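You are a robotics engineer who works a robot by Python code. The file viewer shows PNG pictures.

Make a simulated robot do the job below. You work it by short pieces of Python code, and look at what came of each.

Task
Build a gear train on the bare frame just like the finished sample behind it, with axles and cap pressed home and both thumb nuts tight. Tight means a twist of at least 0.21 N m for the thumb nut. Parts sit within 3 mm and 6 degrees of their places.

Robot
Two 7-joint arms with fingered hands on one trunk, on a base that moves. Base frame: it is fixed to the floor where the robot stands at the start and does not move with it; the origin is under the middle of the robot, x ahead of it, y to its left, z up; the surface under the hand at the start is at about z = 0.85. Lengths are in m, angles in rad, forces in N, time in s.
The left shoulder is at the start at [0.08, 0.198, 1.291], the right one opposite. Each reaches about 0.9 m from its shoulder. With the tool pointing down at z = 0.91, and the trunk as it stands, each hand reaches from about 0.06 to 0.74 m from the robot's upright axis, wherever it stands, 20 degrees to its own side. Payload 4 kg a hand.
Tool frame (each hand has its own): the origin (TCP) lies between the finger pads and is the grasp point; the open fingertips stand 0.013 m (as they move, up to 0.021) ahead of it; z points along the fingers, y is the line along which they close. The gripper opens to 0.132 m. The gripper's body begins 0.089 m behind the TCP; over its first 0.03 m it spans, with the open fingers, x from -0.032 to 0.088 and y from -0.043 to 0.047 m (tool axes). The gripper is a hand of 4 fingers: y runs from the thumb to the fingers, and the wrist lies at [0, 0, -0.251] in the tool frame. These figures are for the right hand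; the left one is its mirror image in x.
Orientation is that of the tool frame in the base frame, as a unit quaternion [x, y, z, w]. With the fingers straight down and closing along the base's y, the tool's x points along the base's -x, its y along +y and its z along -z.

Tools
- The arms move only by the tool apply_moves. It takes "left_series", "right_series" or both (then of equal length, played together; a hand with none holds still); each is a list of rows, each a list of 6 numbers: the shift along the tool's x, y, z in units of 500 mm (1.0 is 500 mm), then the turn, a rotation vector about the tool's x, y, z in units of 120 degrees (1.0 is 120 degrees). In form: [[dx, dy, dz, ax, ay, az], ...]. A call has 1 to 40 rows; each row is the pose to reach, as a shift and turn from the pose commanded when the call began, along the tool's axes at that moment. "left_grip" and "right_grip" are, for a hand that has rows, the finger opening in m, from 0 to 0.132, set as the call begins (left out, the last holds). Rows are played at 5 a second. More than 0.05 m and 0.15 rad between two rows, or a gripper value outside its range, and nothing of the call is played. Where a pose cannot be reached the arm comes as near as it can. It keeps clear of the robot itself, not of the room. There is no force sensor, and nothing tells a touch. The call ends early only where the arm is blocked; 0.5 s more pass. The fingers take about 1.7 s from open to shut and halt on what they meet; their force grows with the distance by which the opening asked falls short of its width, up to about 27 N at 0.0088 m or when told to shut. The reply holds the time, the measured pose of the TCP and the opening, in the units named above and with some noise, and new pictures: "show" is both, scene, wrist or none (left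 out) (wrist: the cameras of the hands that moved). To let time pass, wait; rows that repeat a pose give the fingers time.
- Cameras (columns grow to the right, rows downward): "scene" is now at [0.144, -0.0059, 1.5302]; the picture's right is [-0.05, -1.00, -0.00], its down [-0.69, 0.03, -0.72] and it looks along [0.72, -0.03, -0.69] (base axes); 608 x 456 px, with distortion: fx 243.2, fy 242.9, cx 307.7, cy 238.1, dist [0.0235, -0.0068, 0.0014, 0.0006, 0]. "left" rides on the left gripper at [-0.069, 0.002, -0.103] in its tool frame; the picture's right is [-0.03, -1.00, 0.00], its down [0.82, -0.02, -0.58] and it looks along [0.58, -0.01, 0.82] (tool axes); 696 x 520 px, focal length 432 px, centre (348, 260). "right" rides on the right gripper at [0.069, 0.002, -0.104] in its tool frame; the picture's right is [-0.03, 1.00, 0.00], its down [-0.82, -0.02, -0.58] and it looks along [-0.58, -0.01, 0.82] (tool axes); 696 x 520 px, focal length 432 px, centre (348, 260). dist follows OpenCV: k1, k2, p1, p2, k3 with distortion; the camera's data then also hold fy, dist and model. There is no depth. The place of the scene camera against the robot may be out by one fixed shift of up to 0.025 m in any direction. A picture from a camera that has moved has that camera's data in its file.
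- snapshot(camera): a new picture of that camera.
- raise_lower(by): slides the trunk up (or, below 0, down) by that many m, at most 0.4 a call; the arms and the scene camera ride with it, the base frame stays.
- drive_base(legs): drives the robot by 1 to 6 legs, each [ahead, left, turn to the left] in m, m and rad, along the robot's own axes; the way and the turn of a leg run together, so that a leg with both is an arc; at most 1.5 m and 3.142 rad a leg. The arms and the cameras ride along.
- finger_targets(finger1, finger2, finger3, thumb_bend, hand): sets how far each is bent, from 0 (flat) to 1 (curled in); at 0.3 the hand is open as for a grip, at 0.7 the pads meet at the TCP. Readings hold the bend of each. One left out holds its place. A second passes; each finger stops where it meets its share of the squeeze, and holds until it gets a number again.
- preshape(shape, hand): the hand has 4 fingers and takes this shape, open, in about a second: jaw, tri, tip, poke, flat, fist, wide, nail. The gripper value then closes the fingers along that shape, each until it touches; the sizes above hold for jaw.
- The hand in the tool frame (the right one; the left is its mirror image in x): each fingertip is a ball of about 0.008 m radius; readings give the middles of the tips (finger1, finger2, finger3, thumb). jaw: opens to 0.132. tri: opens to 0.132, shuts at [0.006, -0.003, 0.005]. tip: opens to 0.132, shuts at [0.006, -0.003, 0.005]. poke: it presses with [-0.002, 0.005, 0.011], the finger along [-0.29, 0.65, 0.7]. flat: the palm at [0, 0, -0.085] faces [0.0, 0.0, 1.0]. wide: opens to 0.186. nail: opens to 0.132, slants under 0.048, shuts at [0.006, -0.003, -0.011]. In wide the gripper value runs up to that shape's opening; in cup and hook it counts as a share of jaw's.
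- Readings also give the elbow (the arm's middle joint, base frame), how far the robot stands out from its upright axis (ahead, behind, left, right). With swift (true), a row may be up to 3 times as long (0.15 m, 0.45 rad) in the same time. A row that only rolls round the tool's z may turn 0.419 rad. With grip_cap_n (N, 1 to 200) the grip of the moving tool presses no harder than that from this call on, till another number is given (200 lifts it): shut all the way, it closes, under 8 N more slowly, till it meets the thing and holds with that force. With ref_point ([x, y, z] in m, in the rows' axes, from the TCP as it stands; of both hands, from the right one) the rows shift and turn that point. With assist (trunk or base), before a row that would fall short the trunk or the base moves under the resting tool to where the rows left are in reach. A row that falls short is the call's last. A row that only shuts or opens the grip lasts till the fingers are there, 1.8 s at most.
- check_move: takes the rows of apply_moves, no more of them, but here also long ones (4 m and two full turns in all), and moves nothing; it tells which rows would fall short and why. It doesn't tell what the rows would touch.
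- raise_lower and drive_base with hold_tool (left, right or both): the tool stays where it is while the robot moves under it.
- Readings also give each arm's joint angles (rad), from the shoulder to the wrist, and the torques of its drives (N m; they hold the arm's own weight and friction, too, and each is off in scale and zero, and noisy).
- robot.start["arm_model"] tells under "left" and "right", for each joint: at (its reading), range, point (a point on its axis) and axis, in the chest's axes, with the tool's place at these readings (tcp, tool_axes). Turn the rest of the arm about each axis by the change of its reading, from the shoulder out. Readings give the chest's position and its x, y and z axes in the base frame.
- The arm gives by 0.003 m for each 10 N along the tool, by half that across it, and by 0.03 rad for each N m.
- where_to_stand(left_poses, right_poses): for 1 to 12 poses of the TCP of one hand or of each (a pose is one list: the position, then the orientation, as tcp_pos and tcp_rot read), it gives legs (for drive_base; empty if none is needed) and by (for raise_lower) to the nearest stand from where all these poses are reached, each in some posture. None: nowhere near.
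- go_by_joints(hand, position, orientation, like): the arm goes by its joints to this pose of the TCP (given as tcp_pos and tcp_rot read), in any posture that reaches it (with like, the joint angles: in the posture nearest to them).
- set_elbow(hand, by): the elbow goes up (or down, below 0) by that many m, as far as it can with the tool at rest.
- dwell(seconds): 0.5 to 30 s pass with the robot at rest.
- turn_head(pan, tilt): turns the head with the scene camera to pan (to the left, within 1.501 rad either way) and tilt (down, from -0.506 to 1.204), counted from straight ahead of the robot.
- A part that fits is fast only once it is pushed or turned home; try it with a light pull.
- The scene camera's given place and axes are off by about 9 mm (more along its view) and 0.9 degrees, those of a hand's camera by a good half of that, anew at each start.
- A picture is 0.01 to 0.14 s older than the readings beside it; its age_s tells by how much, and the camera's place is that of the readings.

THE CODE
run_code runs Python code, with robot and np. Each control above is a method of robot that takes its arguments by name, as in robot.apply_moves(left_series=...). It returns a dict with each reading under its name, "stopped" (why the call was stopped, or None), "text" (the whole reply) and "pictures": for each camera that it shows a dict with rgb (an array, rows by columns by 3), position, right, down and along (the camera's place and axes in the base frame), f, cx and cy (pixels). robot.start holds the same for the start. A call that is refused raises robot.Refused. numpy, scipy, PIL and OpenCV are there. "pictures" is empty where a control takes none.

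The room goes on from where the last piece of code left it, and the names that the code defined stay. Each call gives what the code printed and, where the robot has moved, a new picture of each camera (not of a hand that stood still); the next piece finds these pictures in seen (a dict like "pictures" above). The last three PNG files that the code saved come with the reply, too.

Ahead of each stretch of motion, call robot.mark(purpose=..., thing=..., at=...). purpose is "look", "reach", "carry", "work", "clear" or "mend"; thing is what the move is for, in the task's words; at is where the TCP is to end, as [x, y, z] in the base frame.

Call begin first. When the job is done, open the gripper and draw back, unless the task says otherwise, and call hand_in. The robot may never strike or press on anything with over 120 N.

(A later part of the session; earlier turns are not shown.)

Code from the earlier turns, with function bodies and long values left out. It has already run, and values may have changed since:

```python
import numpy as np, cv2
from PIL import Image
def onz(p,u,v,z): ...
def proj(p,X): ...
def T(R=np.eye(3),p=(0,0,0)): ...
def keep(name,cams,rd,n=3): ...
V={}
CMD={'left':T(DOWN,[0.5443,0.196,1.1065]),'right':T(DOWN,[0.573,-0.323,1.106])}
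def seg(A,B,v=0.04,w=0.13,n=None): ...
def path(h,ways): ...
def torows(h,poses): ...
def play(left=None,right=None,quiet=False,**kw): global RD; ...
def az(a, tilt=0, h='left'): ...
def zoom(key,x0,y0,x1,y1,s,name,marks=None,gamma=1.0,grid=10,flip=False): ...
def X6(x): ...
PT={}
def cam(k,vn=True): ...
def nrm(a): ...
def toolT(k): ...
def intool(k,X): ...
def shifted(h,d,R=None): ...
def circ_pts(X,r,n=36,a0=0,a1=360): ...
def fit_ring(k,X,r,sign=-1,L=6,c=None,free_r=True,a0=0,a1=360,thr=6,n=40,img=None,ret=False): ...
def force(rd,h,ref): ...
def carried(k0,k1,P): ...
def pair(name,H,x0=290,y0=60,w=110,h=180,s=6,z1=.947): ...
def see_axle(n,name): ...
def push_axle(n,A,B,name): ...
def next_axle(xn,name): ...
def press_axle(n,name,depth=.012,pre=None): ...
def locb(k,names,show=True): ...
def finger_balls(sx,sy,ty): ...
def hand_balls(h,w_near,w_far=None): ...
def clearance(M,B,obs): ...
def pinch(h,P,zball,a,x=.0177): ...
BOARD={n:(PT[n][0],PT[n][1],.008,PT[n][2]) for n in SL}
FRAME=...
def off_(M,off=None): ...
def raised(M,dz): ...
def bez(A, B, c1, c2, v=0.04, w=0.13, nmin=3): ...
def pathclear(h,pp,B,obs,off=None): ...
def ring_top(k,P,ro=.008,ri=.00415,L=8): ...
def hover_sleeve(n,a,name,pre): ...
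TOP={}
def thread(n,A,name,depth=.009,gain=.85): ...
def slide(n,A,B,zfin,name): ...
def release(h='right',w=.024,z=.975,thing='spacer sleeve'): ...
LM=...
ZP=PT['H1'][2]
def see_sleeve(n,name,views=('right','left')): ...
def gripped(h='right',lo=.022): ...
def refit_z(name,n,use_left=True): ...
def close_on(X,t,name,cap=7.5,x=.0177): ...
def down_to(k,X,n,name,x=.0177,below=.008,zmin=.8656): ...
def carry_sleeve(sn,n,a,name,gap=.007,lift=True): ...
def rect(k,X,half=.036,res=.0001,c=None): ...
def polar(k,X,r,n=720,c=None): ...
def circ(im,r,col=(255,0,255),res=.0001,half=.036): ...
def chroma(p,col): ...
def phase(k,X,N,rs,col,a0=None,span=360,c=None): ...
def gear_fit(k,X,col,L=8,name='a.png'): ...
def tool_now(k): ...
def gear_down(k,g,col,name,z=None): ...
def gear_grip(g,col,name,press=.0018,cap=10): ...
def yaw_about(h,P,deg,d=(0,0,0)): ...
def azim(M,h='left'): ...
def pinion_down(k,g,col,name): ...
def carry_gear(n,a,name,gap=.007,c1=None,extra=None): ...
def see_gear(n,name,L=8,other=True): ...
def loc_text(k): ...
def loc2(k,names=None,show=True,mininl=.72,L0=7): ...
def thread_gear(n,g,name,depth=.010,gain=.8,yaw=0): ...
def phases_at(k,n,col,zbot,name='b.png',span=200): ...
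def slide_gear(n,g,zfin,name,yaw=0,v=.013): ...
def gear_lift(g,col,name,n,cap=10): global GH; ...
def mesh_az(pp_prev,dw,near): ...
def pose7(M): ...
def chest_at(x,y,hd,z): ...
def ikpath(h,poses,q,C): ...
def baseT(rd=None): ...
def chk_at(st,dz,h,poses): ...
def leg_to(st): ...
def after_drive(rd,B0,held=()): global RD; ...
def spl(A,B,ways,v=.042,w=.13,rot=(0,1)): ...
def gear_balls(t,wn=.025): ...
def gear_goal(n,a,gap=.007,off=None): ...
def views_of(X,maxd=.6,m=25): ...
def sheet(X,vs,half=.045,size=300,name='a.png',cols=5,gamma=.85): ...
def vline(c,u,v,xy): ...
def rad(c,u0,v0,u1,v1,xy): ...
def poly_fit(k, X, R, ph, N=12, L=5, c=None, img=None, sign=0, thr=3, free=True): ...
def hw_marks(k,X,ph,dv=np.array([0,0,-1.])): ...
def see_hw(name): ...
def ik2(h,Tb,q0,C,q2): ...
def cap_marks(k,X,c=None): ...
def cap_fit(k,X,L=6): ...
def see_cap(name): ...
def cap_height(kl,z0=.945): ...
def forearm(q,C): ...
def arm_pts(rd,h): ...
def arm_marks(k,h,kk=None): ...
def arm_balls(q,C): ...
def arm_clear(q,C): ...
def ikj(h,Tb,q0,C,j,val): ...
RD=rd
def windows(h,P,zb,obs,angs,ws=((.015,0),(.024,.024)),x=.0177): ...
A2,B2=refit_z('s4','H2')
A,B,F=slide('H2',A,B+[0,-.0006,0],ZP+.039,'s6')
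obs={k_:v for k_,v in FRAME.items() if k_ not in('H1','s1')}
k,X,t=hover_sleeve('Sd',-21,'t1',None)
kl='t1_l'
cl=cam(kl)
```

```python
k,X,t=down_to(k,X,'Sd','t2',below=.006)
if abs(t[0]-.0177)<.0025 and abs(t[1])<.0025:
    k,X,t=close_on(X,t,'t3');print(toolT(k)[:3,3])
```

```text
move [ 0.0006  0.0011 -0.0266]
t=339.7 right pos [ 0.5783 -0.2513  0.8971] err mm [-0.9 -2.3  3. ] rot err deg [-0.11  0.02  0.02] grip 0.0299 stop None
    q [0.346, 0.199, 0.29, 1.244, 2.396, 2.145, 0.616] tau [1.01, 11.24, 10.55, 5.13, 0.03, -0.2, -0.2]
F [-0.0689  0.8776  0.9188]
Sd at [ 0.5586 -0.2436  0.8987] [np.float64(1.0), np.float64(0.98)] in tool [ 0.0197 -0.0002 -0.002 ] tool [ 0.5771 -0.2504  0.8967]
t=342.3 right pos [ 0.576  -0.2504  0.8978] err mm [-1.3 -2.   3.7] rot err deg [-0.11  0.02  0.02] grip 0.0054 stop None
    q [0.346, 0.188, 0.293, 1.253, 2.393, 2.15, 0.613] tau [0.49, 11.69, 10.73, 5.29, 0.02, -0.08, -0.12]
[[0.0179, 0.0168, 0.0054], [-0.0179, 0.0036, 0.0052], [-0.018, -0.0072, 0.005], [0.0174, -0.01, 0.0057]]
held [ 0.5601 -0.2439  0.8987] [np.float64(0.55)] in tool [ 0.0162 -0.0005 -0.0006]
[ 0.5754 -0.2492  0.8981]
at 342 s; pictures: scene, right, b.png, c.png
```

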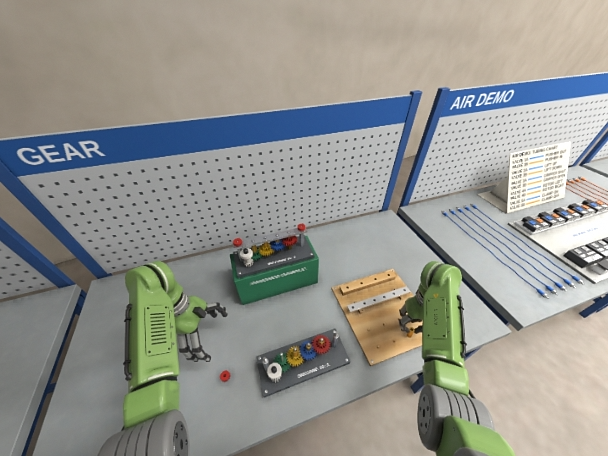

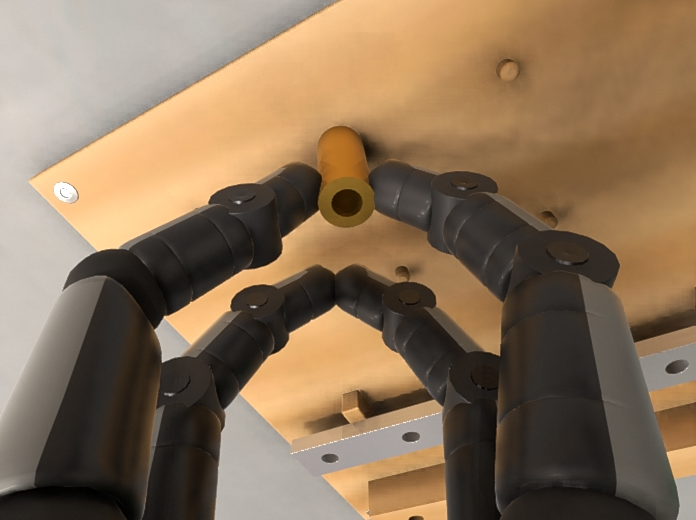

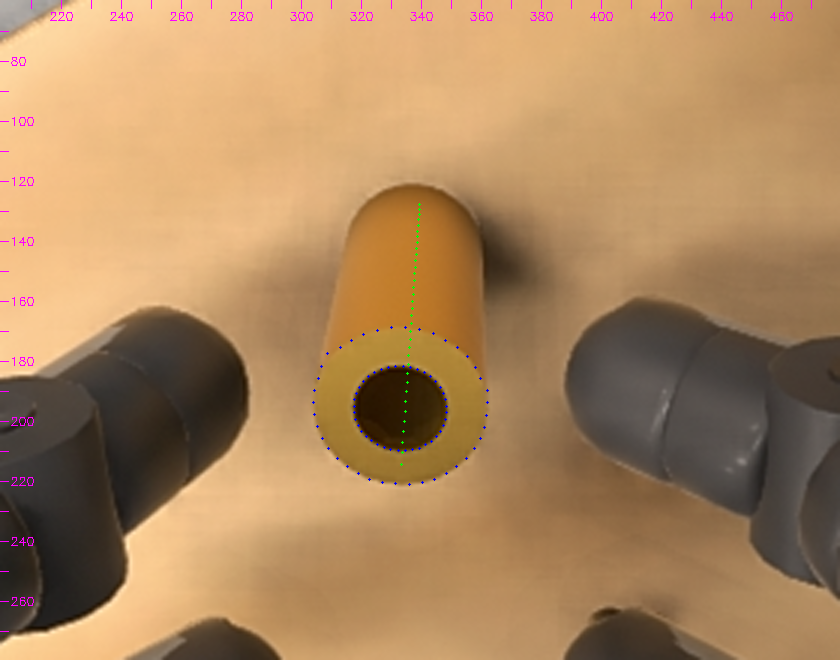

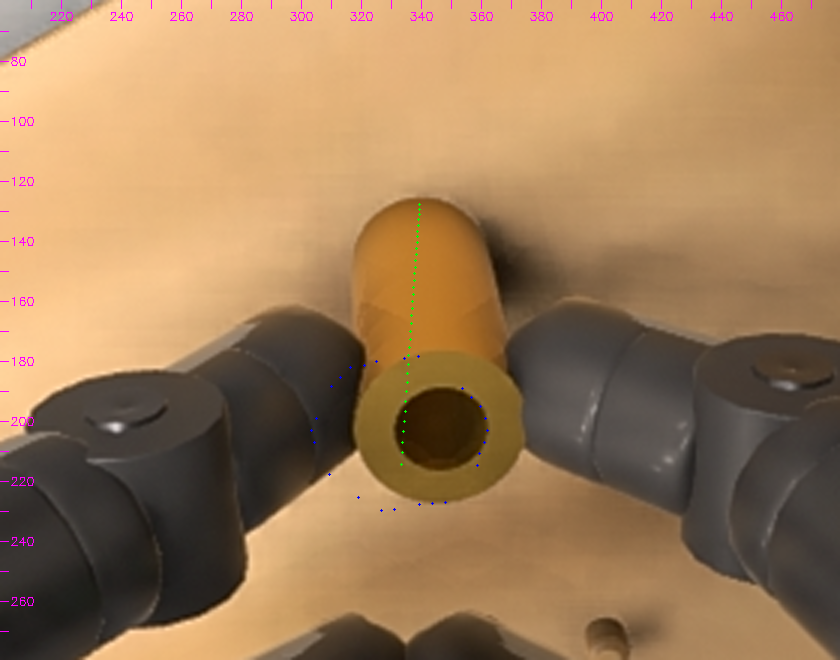

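```python
k='t3_r';cr=cam(k);P0=onz(cr,346,202,.8987);B,mk,inl=ring_top(k,P0,L=5);t=intool(k,B);print(B,inl,t)
A0=B-[0,0,.04];A0=onz(cr,341,147,.8587)
a0=np.degrees(np.arctan2(*(cr['position']-A0)[1::-1]));o=fit_ring(k,A0,.008,sign=0,L=5,thr=3,free_r=False,a0=a0-70,a1=a0+70,n=24);print(o['X'],o['inl'],intool(k,o['X']))
zoom(k,270,100,410,240,6,'c.png',marks=mk+[(o['E'],(0,255,0))])
```

```text
[ 0.5608 -0.2402  0.8987] [np.float64(1.0), np.float64(1.0)] [ 0.0168  0.0033 -0.0006]
[ 0.5594 -0.2426  0.8587] 1.0 [0.0173 0.0006 0.0394]
at 342 s; pictures: c.png
```

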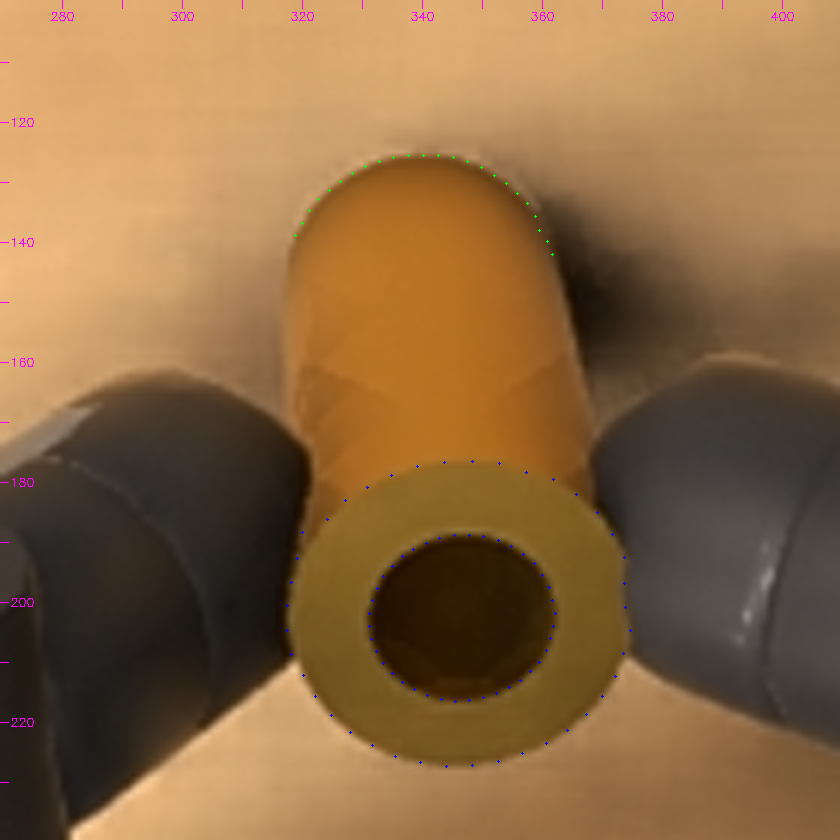

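```python
HELD=dict(t=t,L=.040)
OFF=np.array([-.0015,-.0008,.0027])
A,B=carry_sleeve('Sd','H1',-22,'t4')
```

```text
path clearance (0.014199999999999999, 'H1', 11)
t=346.5 right pos [0.5966 0.1658 0.9933] err mm [-2.  -5.   2.3] rot err deg [ 0.11 -0.02 -0.01] grip 0.0055 stop None
    q [-0.639, 0.14, 0.41, 1.482, 1.95, 2.751, 1.169] tau [0.34, 11.21, 11.05, 5.09, -0.12, 0.0, -0.19]
[[0.0179, 0.0168, 0.0054], [-0.0179, 0.0036, 0.0052], [-0.018, -0.0072, 0.005], [0.0174, -0.01, 0.0057]]
t4_r ['Ffr', 'Fbl', 'TP', 'TL', 'PLs2', 'PRs2'] ['X_a', 'X_b', 'X_c'] res 1.47 vn [-0.1  1.5  0.2 -0.8  0.7 -1.6]
tool [0.5963 0.1677 0.9934] off [-0.0022 -0.0039  0.0023] top in tool [ 0.0165  0.0031 -0.0006] [np.float64(1.0), np.float64(1.0)] 1.0
bottom err mm [-1.9581 -3.794   6.6866] lean [1.97 1.7 ]
at 347 s; pictures: scene, right, a.png
```

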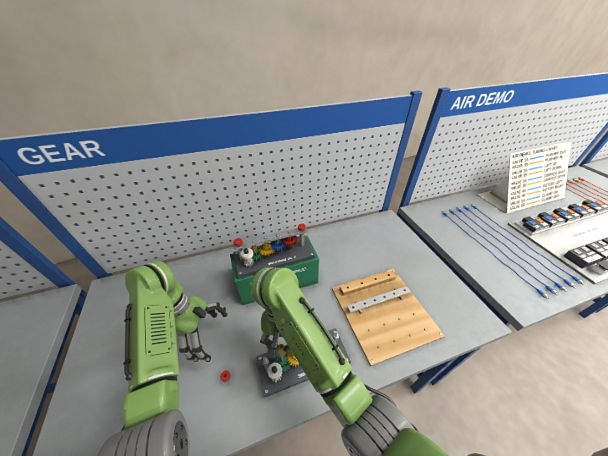

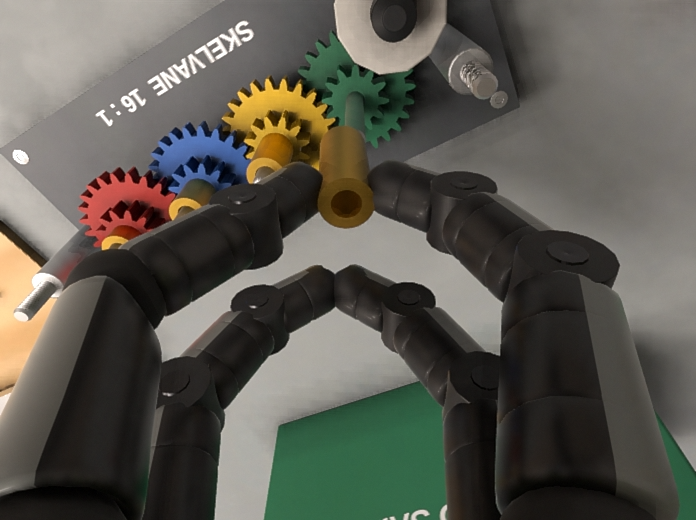

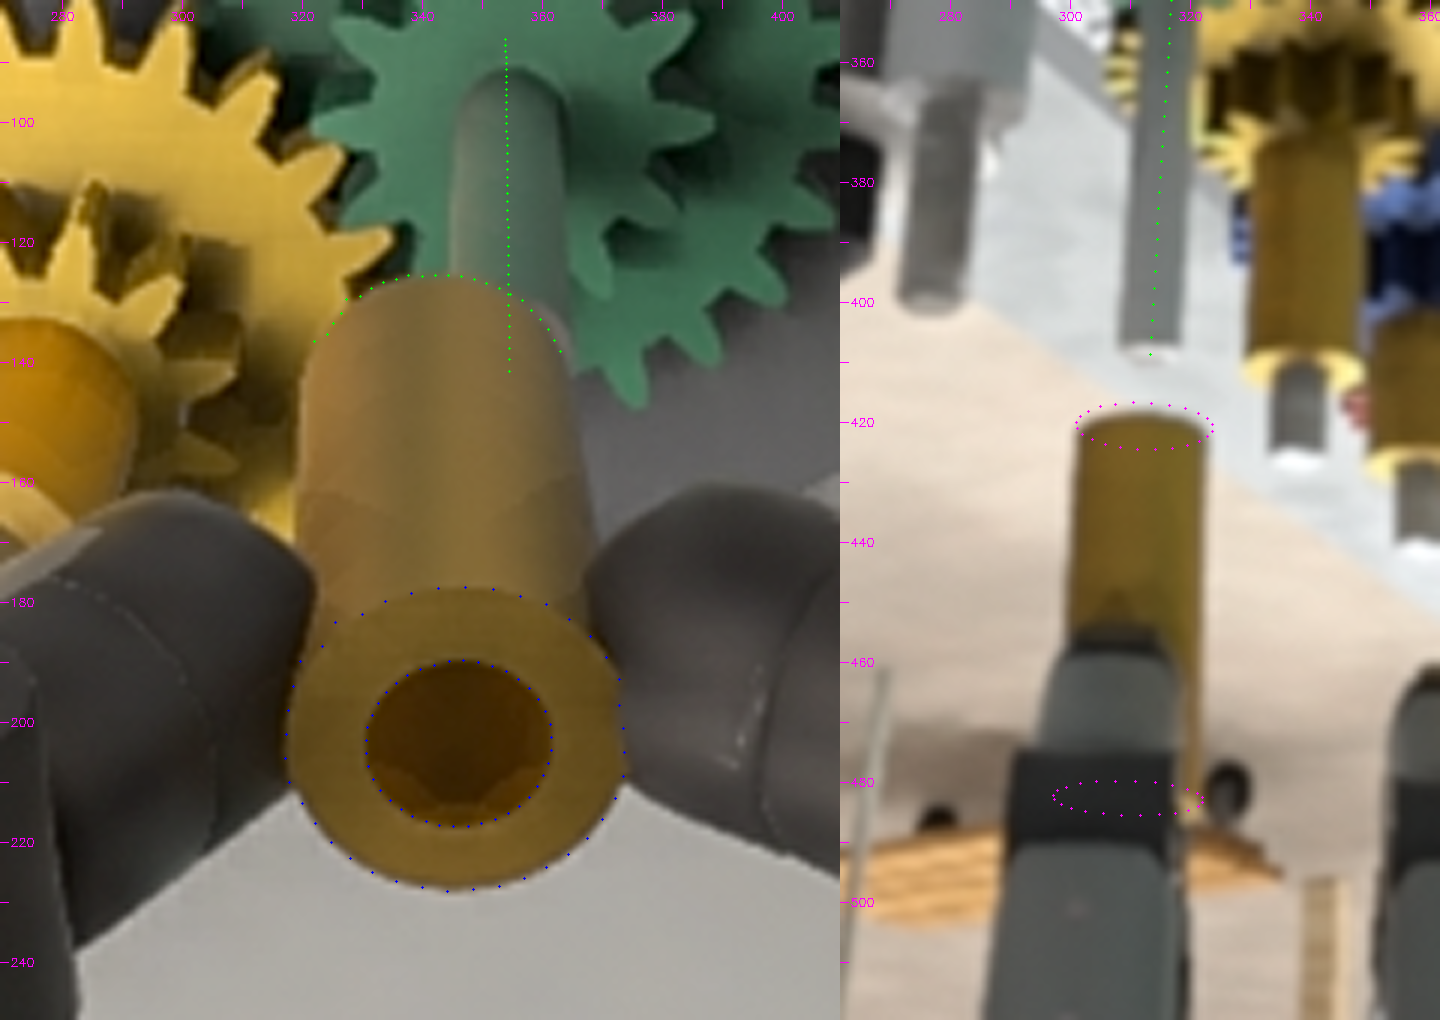

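```python
print([j['range'] for j in robot.start['arm_model']['right']['joints']] if 'joints' in robot.start['arm_model']['right'] else robot.start['arm_model']['right'])
A2,B2=refit_z('t4','H1')
e=TOP['H1']-(A+A2)/2
rd=play(right=path('right',[(shifted('right',[e[0]*.8,e[1]*.75,e[2]+.003]),dict(n=2))]))
A,B=see_sleeve('H1','t5');A2,B2=refit_z('t5','H1')
```

```text
{'at': [0.25028, 0.29147, 1.05174, 0.71995, 1.84411, 2.86374, 0.02286], 'range': [[-1.8675, 1.8675], [-1.15192, 2.16421], [-0.45379, 1.65806], [0.03491, 2.56563], [-2.86234, 2.86234], [-2.86234, 2.86234], [-3.00197, 3.00197]], 'point': [[0.0761, -0.197, 0.1005], [0.0764, -0.197, 0.0004], [0.1236, -0.2091, -0.1603], [0.29, -0.2516, -0.1626], [0.3898, -0.2771, -0.1479], [0.5667, -0.3223, -0.0493], [0.567, -0.3223, -0.1193]], 'axis': [[0.0028, -0.0004, -1.0], [-0.2476, -0.9689, -0.0003], [-0.2476, -0.9689, -0.0003], [-0.2476, -0.9689, -0.0003], [0.8524, -0.218, 0.4753], [0.8682, 0.0196, -0.4958], [0.0051, -0.0002, -1.0]], 'slides': [False, False, False, False, False, False, False], 'tcp': [0.5679, -0.3224, -0.3006], 'tool_axes': [[-1.0, 0.0001, -0.0051], [0.0001, 1.0, -0.0002], [0.0051, -0.0002, -1.0]]}
slip mm: by x -0.5 by side view -0.8 t [ 0.0169  0.0031 -0.0013] bottom err mm [-2.1833 -3.6794  7.3458] lean [1.83 1.75]
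t=347.8 right pos [0.5986 0.1703 0.9902] err mm [-1.7 -3.3  3.2] rot err deg [ 0.11 -0.02 -0.01] grip 0.0055 stop None
    q [-0.644, 0.159, 0.382, 1.482, 1.974, 2.723, 1.199] tau [0.55, 11.31, 11.13, 5.09, 0.02, -0.15, -0.13]
t5_r ['Ffr', 'Fbl', 'TP', 'TL', 'PLs2', 'PRs2'] ['X_a', 'X_b', 'X_c'] res 1.54 vn [-0.4 -0.3 -0.1 -0.1 -0.1 -0.7]
tool [0.598  0.1709 0.9906] off [-0.002  -0.003   0.0034] top in tool [ 0.0169  0.0031 -0.0013] [np.float64(1.0), np.float64(1.0)] 1.0
bottom err mm [-0.4554 -0.4901  4.5544] lean [1.73 1.76]
slip mm: by x 0.1 by side view -0.2 t [ 0.0169  0.0031 -0.0013] bottom err mm [-0.4742 -0.4806  4.6096] lean [1.72 1.76]
at 348 s; pictures: scene, right, a.png
```

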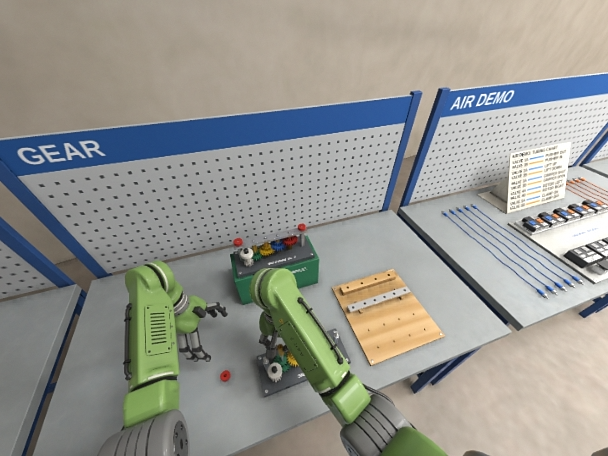

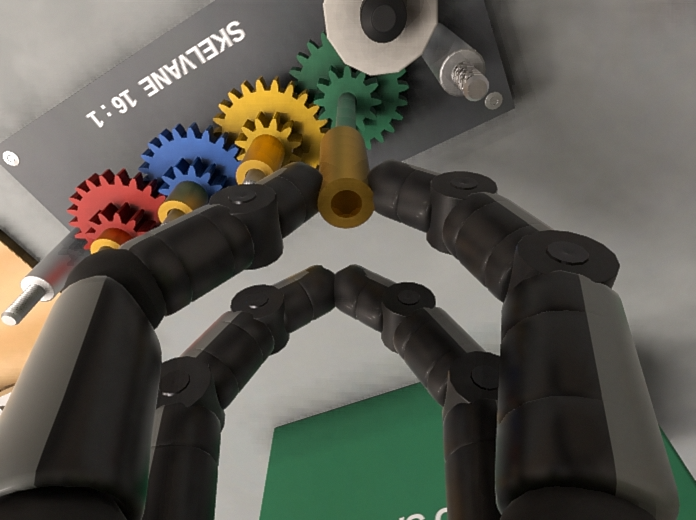

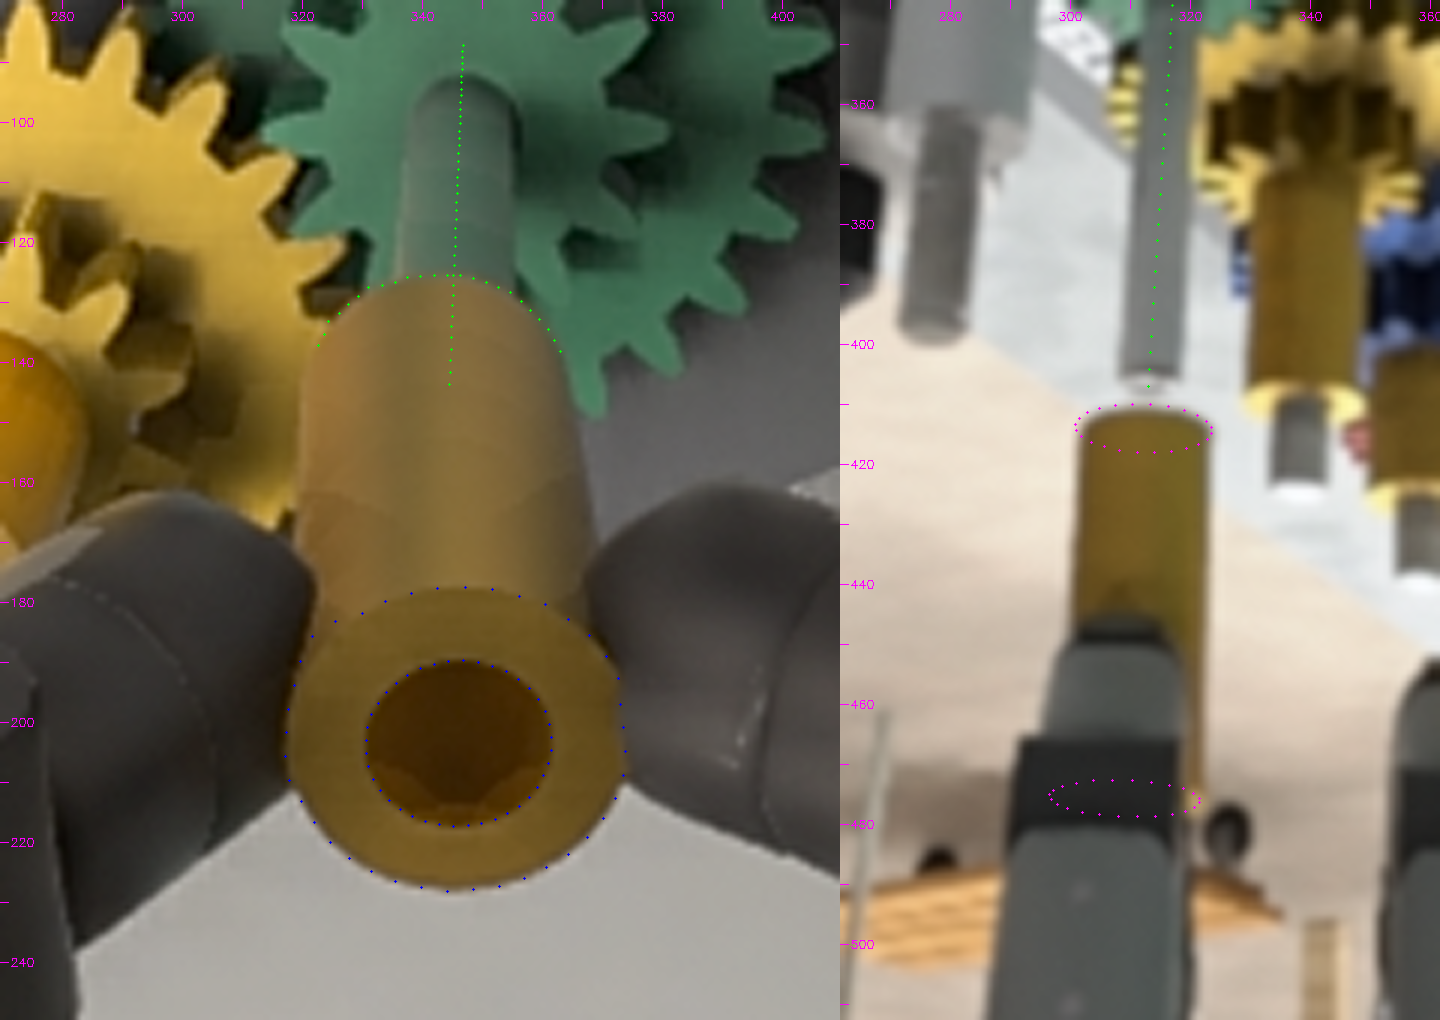

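```python
A,B,F=thread('H1',A2,'t6',gain=.3)
```

```text
t=349.3 right pos [0.5991 0.172  0.9764] err mm [-1.3 -1.8  3. ] rot err deg [ 0.22 -0.04  0.1 ] grip 0.0055 stop None
    q [-0.646, 0.182, 0.314, 1.497, 2.046, 2.639, 1.274] tau [0.24, 11.22, 11.03, 5.37, 0.02, -0.02, -0.21]
F [ 1.1819  0.2681 -0.9099] [[0.0179, 0.0168, 0.0054], [-0.0179, 0.0036, 0.0052], [-0.018, -0.0072, 0.005], [0.0174, -0.01, 0.0057]]
t6_r ['Fbl', 'TP', 'TL', 'PLs2'] ['X_a', 'X_b', 'X_c'] res 2.02 vn [-0.6 -0.6 -0.8 -0.8  0.3 -1.6]
tool [0.5982 0.172  0.9767] off [-0.0018 -0.0018  0.0032] top in tool [ 0.0169  0.0032 -0.0013] [np.float64(1.0), np.float64(0.98)] 0.9166666666666666
bottom err mm [-0.3199  0.4032 -9.2548] lean [1.85 2.16]
at 349 s; pictures: scene, right, a.png
```

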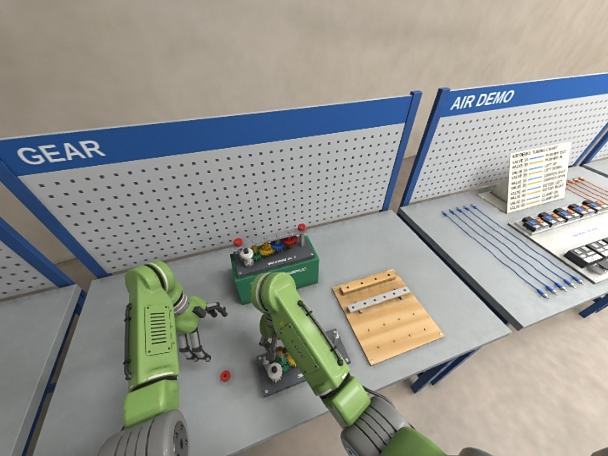

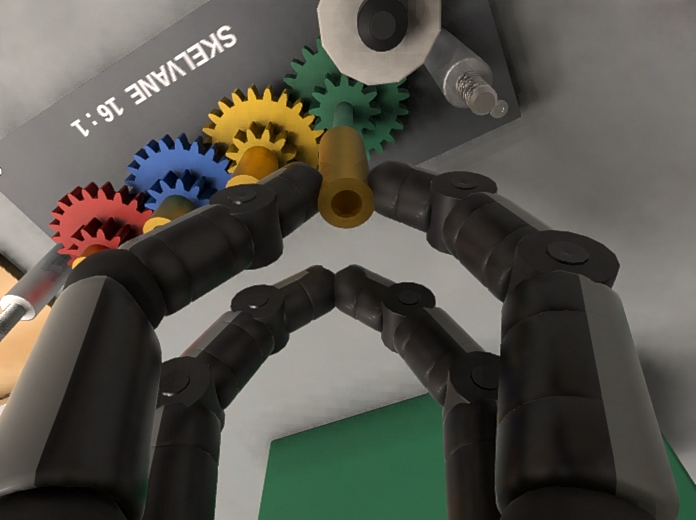

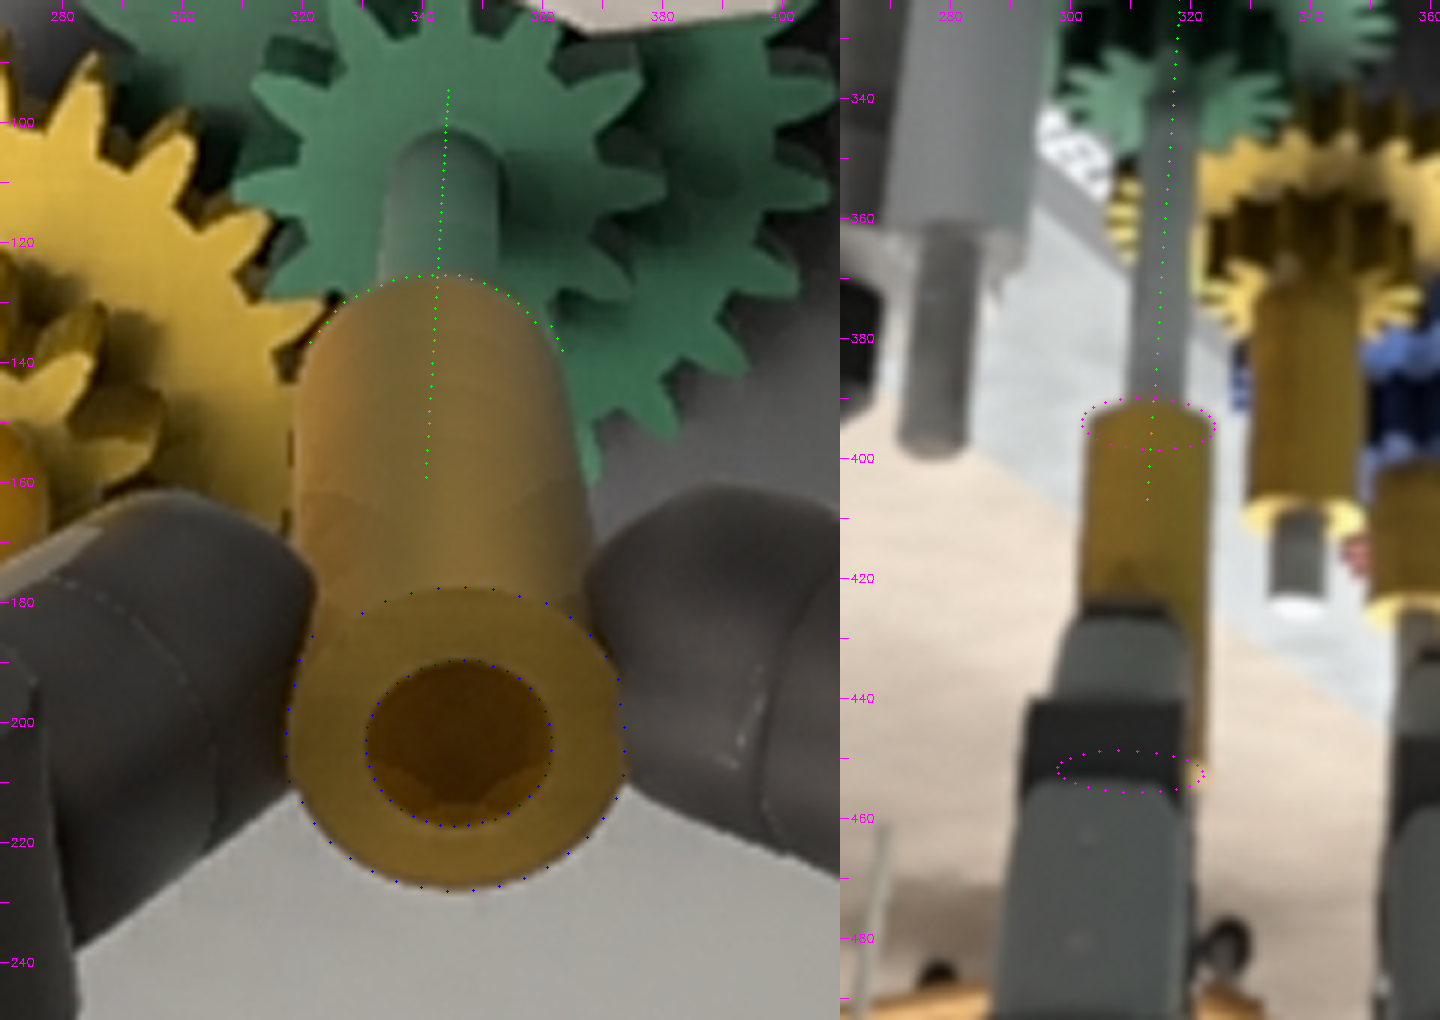

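```python
ref=RD;e=TOP['H1']-B;print(e);dz=ZP+.029+.0015-A[2];print(dz)
G1=shifted('right',[e[0]*.6,e[1]*.6,-.006]);G2=shifted('right',[e[0]*.8,e[1]*.85,dz])
rd=play(right=path('right',[(G1,dict(n=1)),(raised(G2,.004),dict(v=.013)),(G2,dict(n=1))]));print(force(rd,'right',ref),rd['right_fingertips'])
A,B=see_sleeve('H1','t7');print('above seat',(A[2]-ZP-.029)*1000)
```

```text
[-0.001  -0.0019 -0.0307]
-0.0413336608658853
t=350.8 right pos [0.6002 0.1703 0.936 ] err mm [ 0.6 -1.8  4. ] rot err deg [ 0.22 -0.04  0.1 ] grip 0.0055 stop None
    q [-0.642, 0.215, 0.183, 1.491, 2.224, 2.414, 1.447] tau [0.73, 11.41, 10.44, 5.48, -0.02, -0.41, -0.14]
[-1.9258 -0.3067  1.8494] [[0.0179, 0.0168, 0.0054], [-0.0179, 0.0036, 0.0052], [-0.018, -0.0072, 0.005], [0.0174, -0.01, 0.0057]]
t7_r ['TL'] ['X_a', 'X_b', 'X_c'] res 0.4 vn [-0.6  0.7 -0.6  1.1 -1.2  1.6]
tool [0.5985 0.1706 0.9367] off [-0.0005 -0.0017  0.0044] top in tool [ 0.0173  0.0027 -0.0013] [np.float64(0.95)] 1.0
bottom err mm [  0.5165  -0.1629 -49.1928] lean [0.25 0.59]
above seat 2.895730826812295
at 351 s; pictures: scene, right, a.png
```

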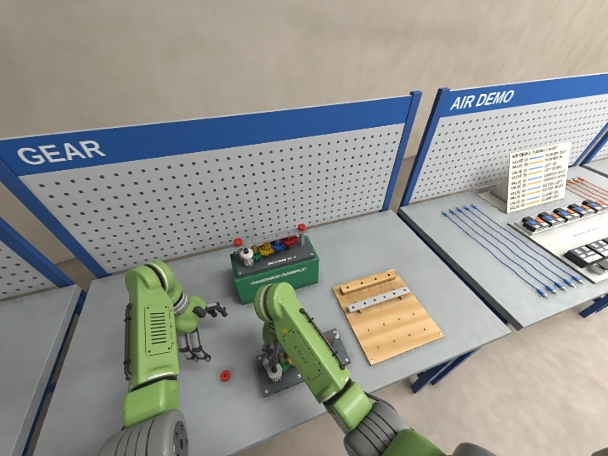

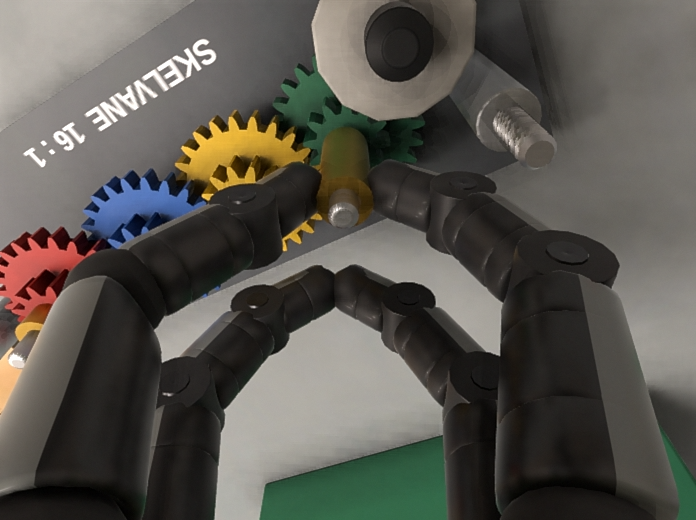

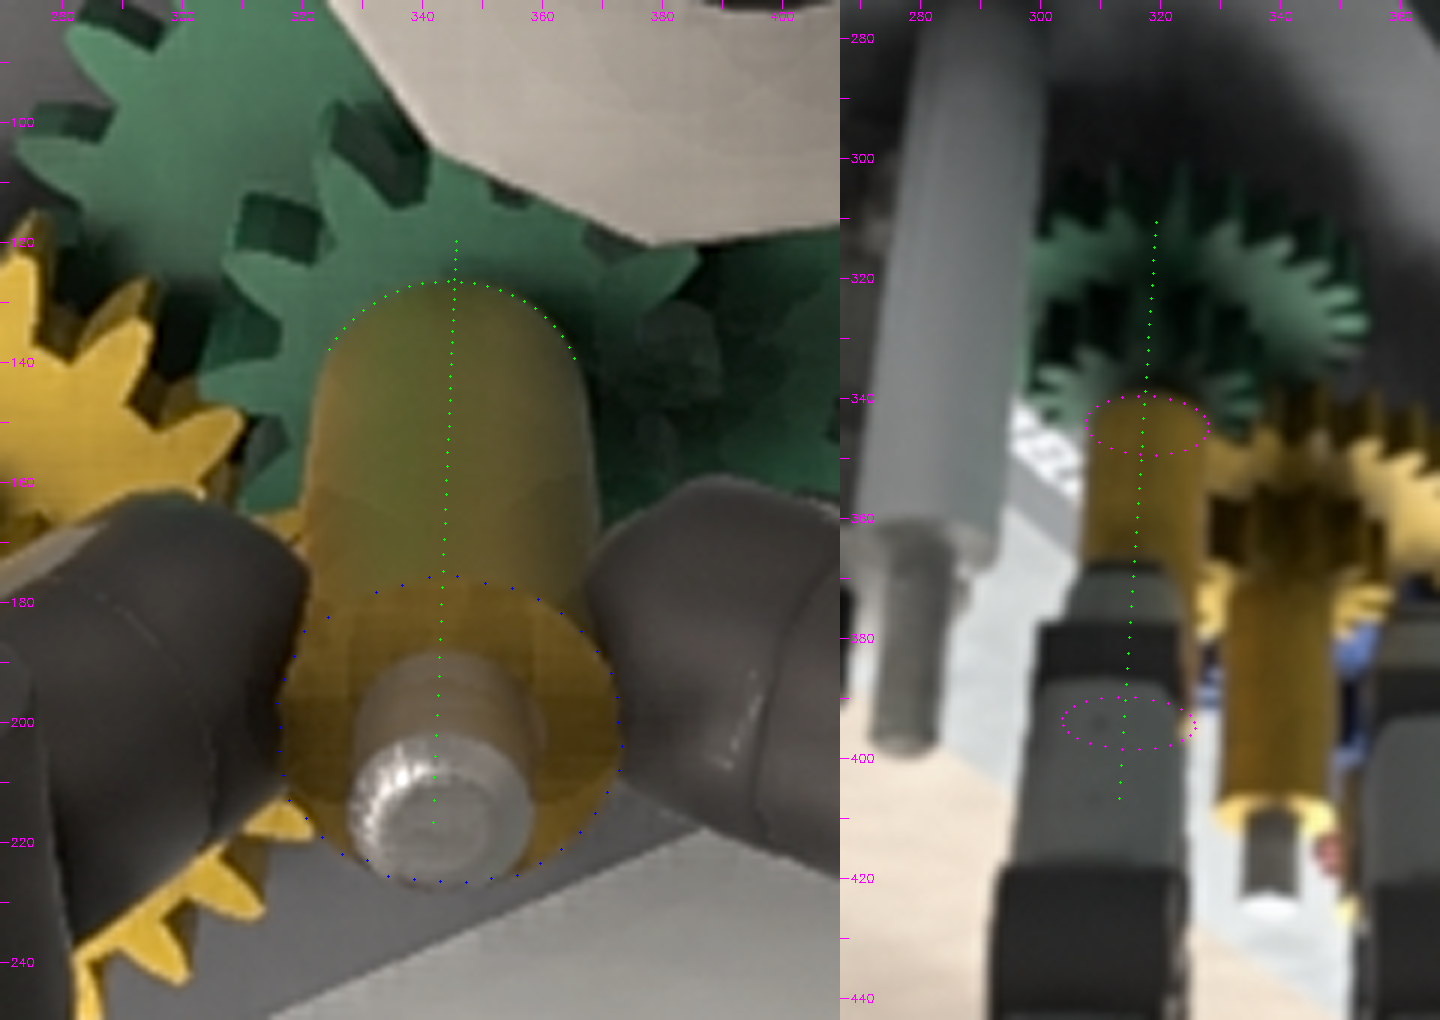

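```python
for k_ in ['s1_r','t1_r','t3_r','q4_r','r1_r','r3_r','s3_r','q1_r']:
    c=cam(k_);print(k_,[(n,np.round(proj(c,PT[n])[0]).astype(int).tolist()) for n in ['B0','B1','B2','B3','B4','B5']])
```

```text
s1_r [('B0', [430, 319]), ('B1', [328, 301]), ('B2', [234, 284]), ('B3', [133, 266]), ('B4', [27, 248]), ('B5', [-100, 226])]
t1_r [('B0', [758, 289]), ('B1', [646, 322]), ('B2', [559, 347]), ('B3', [479, 371]), ('B4', [408, 391]), ('B5', [334, 414])]
t3_r [('B0', [800, 334]), ('B1', [674, 367]), ('B2', [577, 392]), ('B3', [488, 416]), ('B4', [409, 436]), ('B5', [329, 458])]
q4_r [('B0', [-334, 209]), ('B1', [-227, 169]), ('B2', [-121, 129]), ('B3', [0, 83]), ('B4', [136, 31]), ('B5', [315, -38])]
r1_r [('B0', [161, 255]), ('B1', [71, 146]), ('B2', [-39, 13]), ('B3', [-200, -182]), ('B4', [-455, -489]), ('B5', [-1015, -1162])]
r3_r [('B0', [120, 302]), ('B1', [3, 181]), ('B2', [-149, 23]), ('B3', [-395, -232]), ('B4', [-847, -700]), ('B5', [-2260, -2159])]
s3_r [('B0', [438, 365]), ('B1', [323, 345]), ('B2', [216, 328]), ('B3', [101, 309]), ('B4', [-20, 289]), ('B5', [-168, 265])]
q1_r [('B0', [-277, 206]), ('B1', [-178, 168]), ('B2', [-81, 131]), ('B3', [28, 89]), ('B4', [149, 43]), ('B5', [307, -20])]
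at 351 s; pictures: none, as the robot has not moved
```

```python
def rectr(k,X,hd,lu,lv,res=.0002,c=None):
    # strip: columns along heading hd (deg, pointing to the picture's right), rows across
    c=c or cam(k);a=np.radians(hd);eu=np.array([np.cos(a),np.sin(a),0]);ev=np.array([np.sin(a),-np.cos(a),0])
    U,W=np.meshgrid(np.arange(-lu,lu,res),np.arange(-lv,lv,res));P=X+U[...,None]*eu+W[...,None]*ev
    uv=proj(c,P.reshape(-1,3)).reshape(*U.shape,2).astype(np.float32)
    return cv2.remap(V[k]['rgb'],uv[...,0],uv[...,1],cv2.INTER_CUBIC)
BC=(PT['B0']+PT['B5'])/2;hdB=np.degrees(np.arctan2(*(PT['B5']-PT['B0'])[1::-1]));print(BC,hdB,nrm(PT['B5']-PT['B0']))
ims=[]
for k_ in ['s1_r','t1_r','q4_r','q1_r','r1_r']:
    im=rectr(k_,BC,hdB,.135,.025).copy()
    for n in ['B0','B1','B2','B3','B4','B5']:
        u=int((nrm(PT[n]-PT['B0'])-nrm(BC-PT['B0'])+.135)/.0002);cv2.drawMarker(im,(u,125),(255,0,0),cv2.MARKER_CROSS,10)
    ims.append(im)
Image.fromarray(np.vstack(ims)).save('a.png')
for k_,ns in [('s1_r',['B1','B4']),('t1_r',['B4','B5']),('t3_r',['B1','B4','B5']),('q4_r',['B4']),('q1_r',['B3','B4']),('r1_r',['B1']),('s3_r',['B1'])]:
    for n in ns:
        o=fit_ring(k_,PT[n],.0046,sign=0,L=6,free_r=True)
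        if o: print(k_,n,o['X'],round(o['r']*1000,2),o['inl'])
```

```text
[ 0.7024 -0.2051  0.8785] -86.4191492398584 0.21610653530449853
s1_r B1 [ 0.6973 -0.1438  0.8785] 4.49 1.0
s1_r B4 [ 0.705  -0.2663  0.8785] 4.54 1.0
t1_r B4 [ 0.7073 -0.2661  0.8785] 4.46 1.0
t1_r B5 [ 0.7102 -0.3127  0.8785] 4.45 0.925
t3_r B1 [ 0.6986 -0.1429  0.8785] 4.52 1.0
t3_r B4 [ 0.7063 -0.266   0.8785] 4.45 1.0
t3_r B5 [ 0.7092 -0.3126  0.8785] 4.44 1.0
q4_r B4 [ 0.7068 -0.2663  0.8785] 4.65 0.925
q1_r B3 [ 0.7047 -0.226   0.8785] 4.09 0.775
q1_r B4 [ 0.7079 -0.2663  0.8785] 4.67 1.0
r1_r B1 [ 0.6981 -0.1437  0.8785] 4.56 1.0
s3_r B1 [ 0.6977 -0.1445  0.8785] 4.52 1.0
at 351 s; pictures: a.png
```

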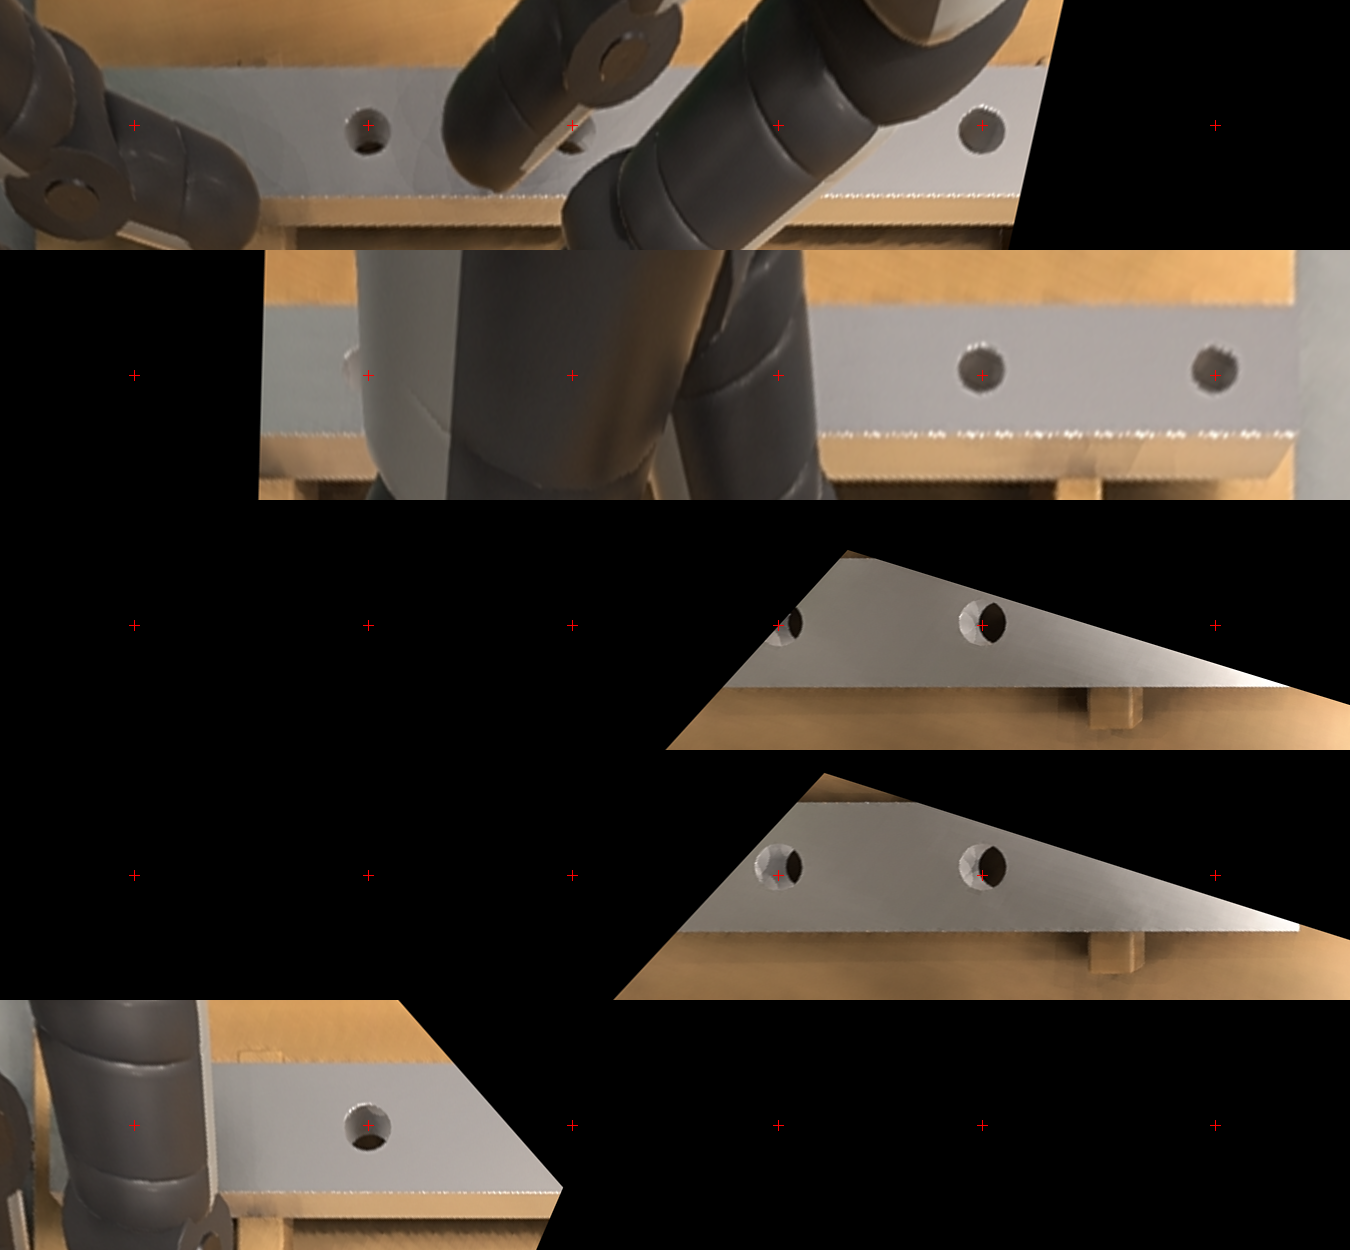

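```python
FRAME['u1']=(PT['H1'][0],PT['H1'][1],.008,.9352)
M=CMD['right'];d=M[:3,:3]@[0,.0015,0]
G=shifted('right',d);U=G.copy();U[2,3]=.974
robot.mark(purpose='clear',thing='spacer sleeve',at=list(U[:3,3]))
play(right=[G]+seg(G,raised(G,.008),n=1)+seg(raised(G,.008),U,v=.03),right_grip=.024,quiet=True)
GB=off_(T(az(hdB,h='right'),np.array([BC[0],BC[1],.8745+.005])));Hh=raised(GB,.03)
robot.mark(purpose='reach',thing='bridge',at=list(GB[:3,3]))
d=Hh[:3,3]-CMD['right'][:3,3]
pp=bez(CMD['right'],Hh,[d[0]*.6,d[1]*.4,.02],[0,0,.06])
c=pathclear('right',pp,hand_balls('right',.046),{**FRAME,**BOARD});print('path clearance',c)
r=robot.check_move(right_series=torows('right',pp))['text'];print(r[:200])
if c[0]>.004 and 'every row' in r:
    play(right=pp,right_grip=.046)
    keep('u1',['right','left'],RD)
    kl='u1_l';loc2(kl,[m for m in LM if m[0] in 'HF'],show=False,mininl=.6);cl=cam(kl)
    zoom(kl,260,320,410,490,6,'b.png',marks=[(proj(cl,circ_pts(np.r_[PT[n][:2],.9352],.008,24)),(255,0,255)) for n in ['H1','H2','H3','H4']])
```

```text
path clearance (0.0183, 'PRst', 4)
every row is in reach
right fingertips at the last pose, as now bent (base frame): [[0.723, -0.187, 0.906], [0.723, -0.223, 0.906], [0.685, -0.225, 0.906], [0.681, -0.19, 0.906]]
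t=355.6 right pos [ 0.7017 -0.206   0.9115] err mm [-2.2 -1.7  4.7] rot err deg [ 0.08 -0.08  0.07] grip 0.0456 stop None
    q [0.15, 0.684, -0.065, 0.998, 2.498, 1.969, 2.051] tau [0.19, 15.98, 11.42, 4.89, -0.05, -0.09, -0.16]
at 356 s; pictures: scene, right, b.png
```

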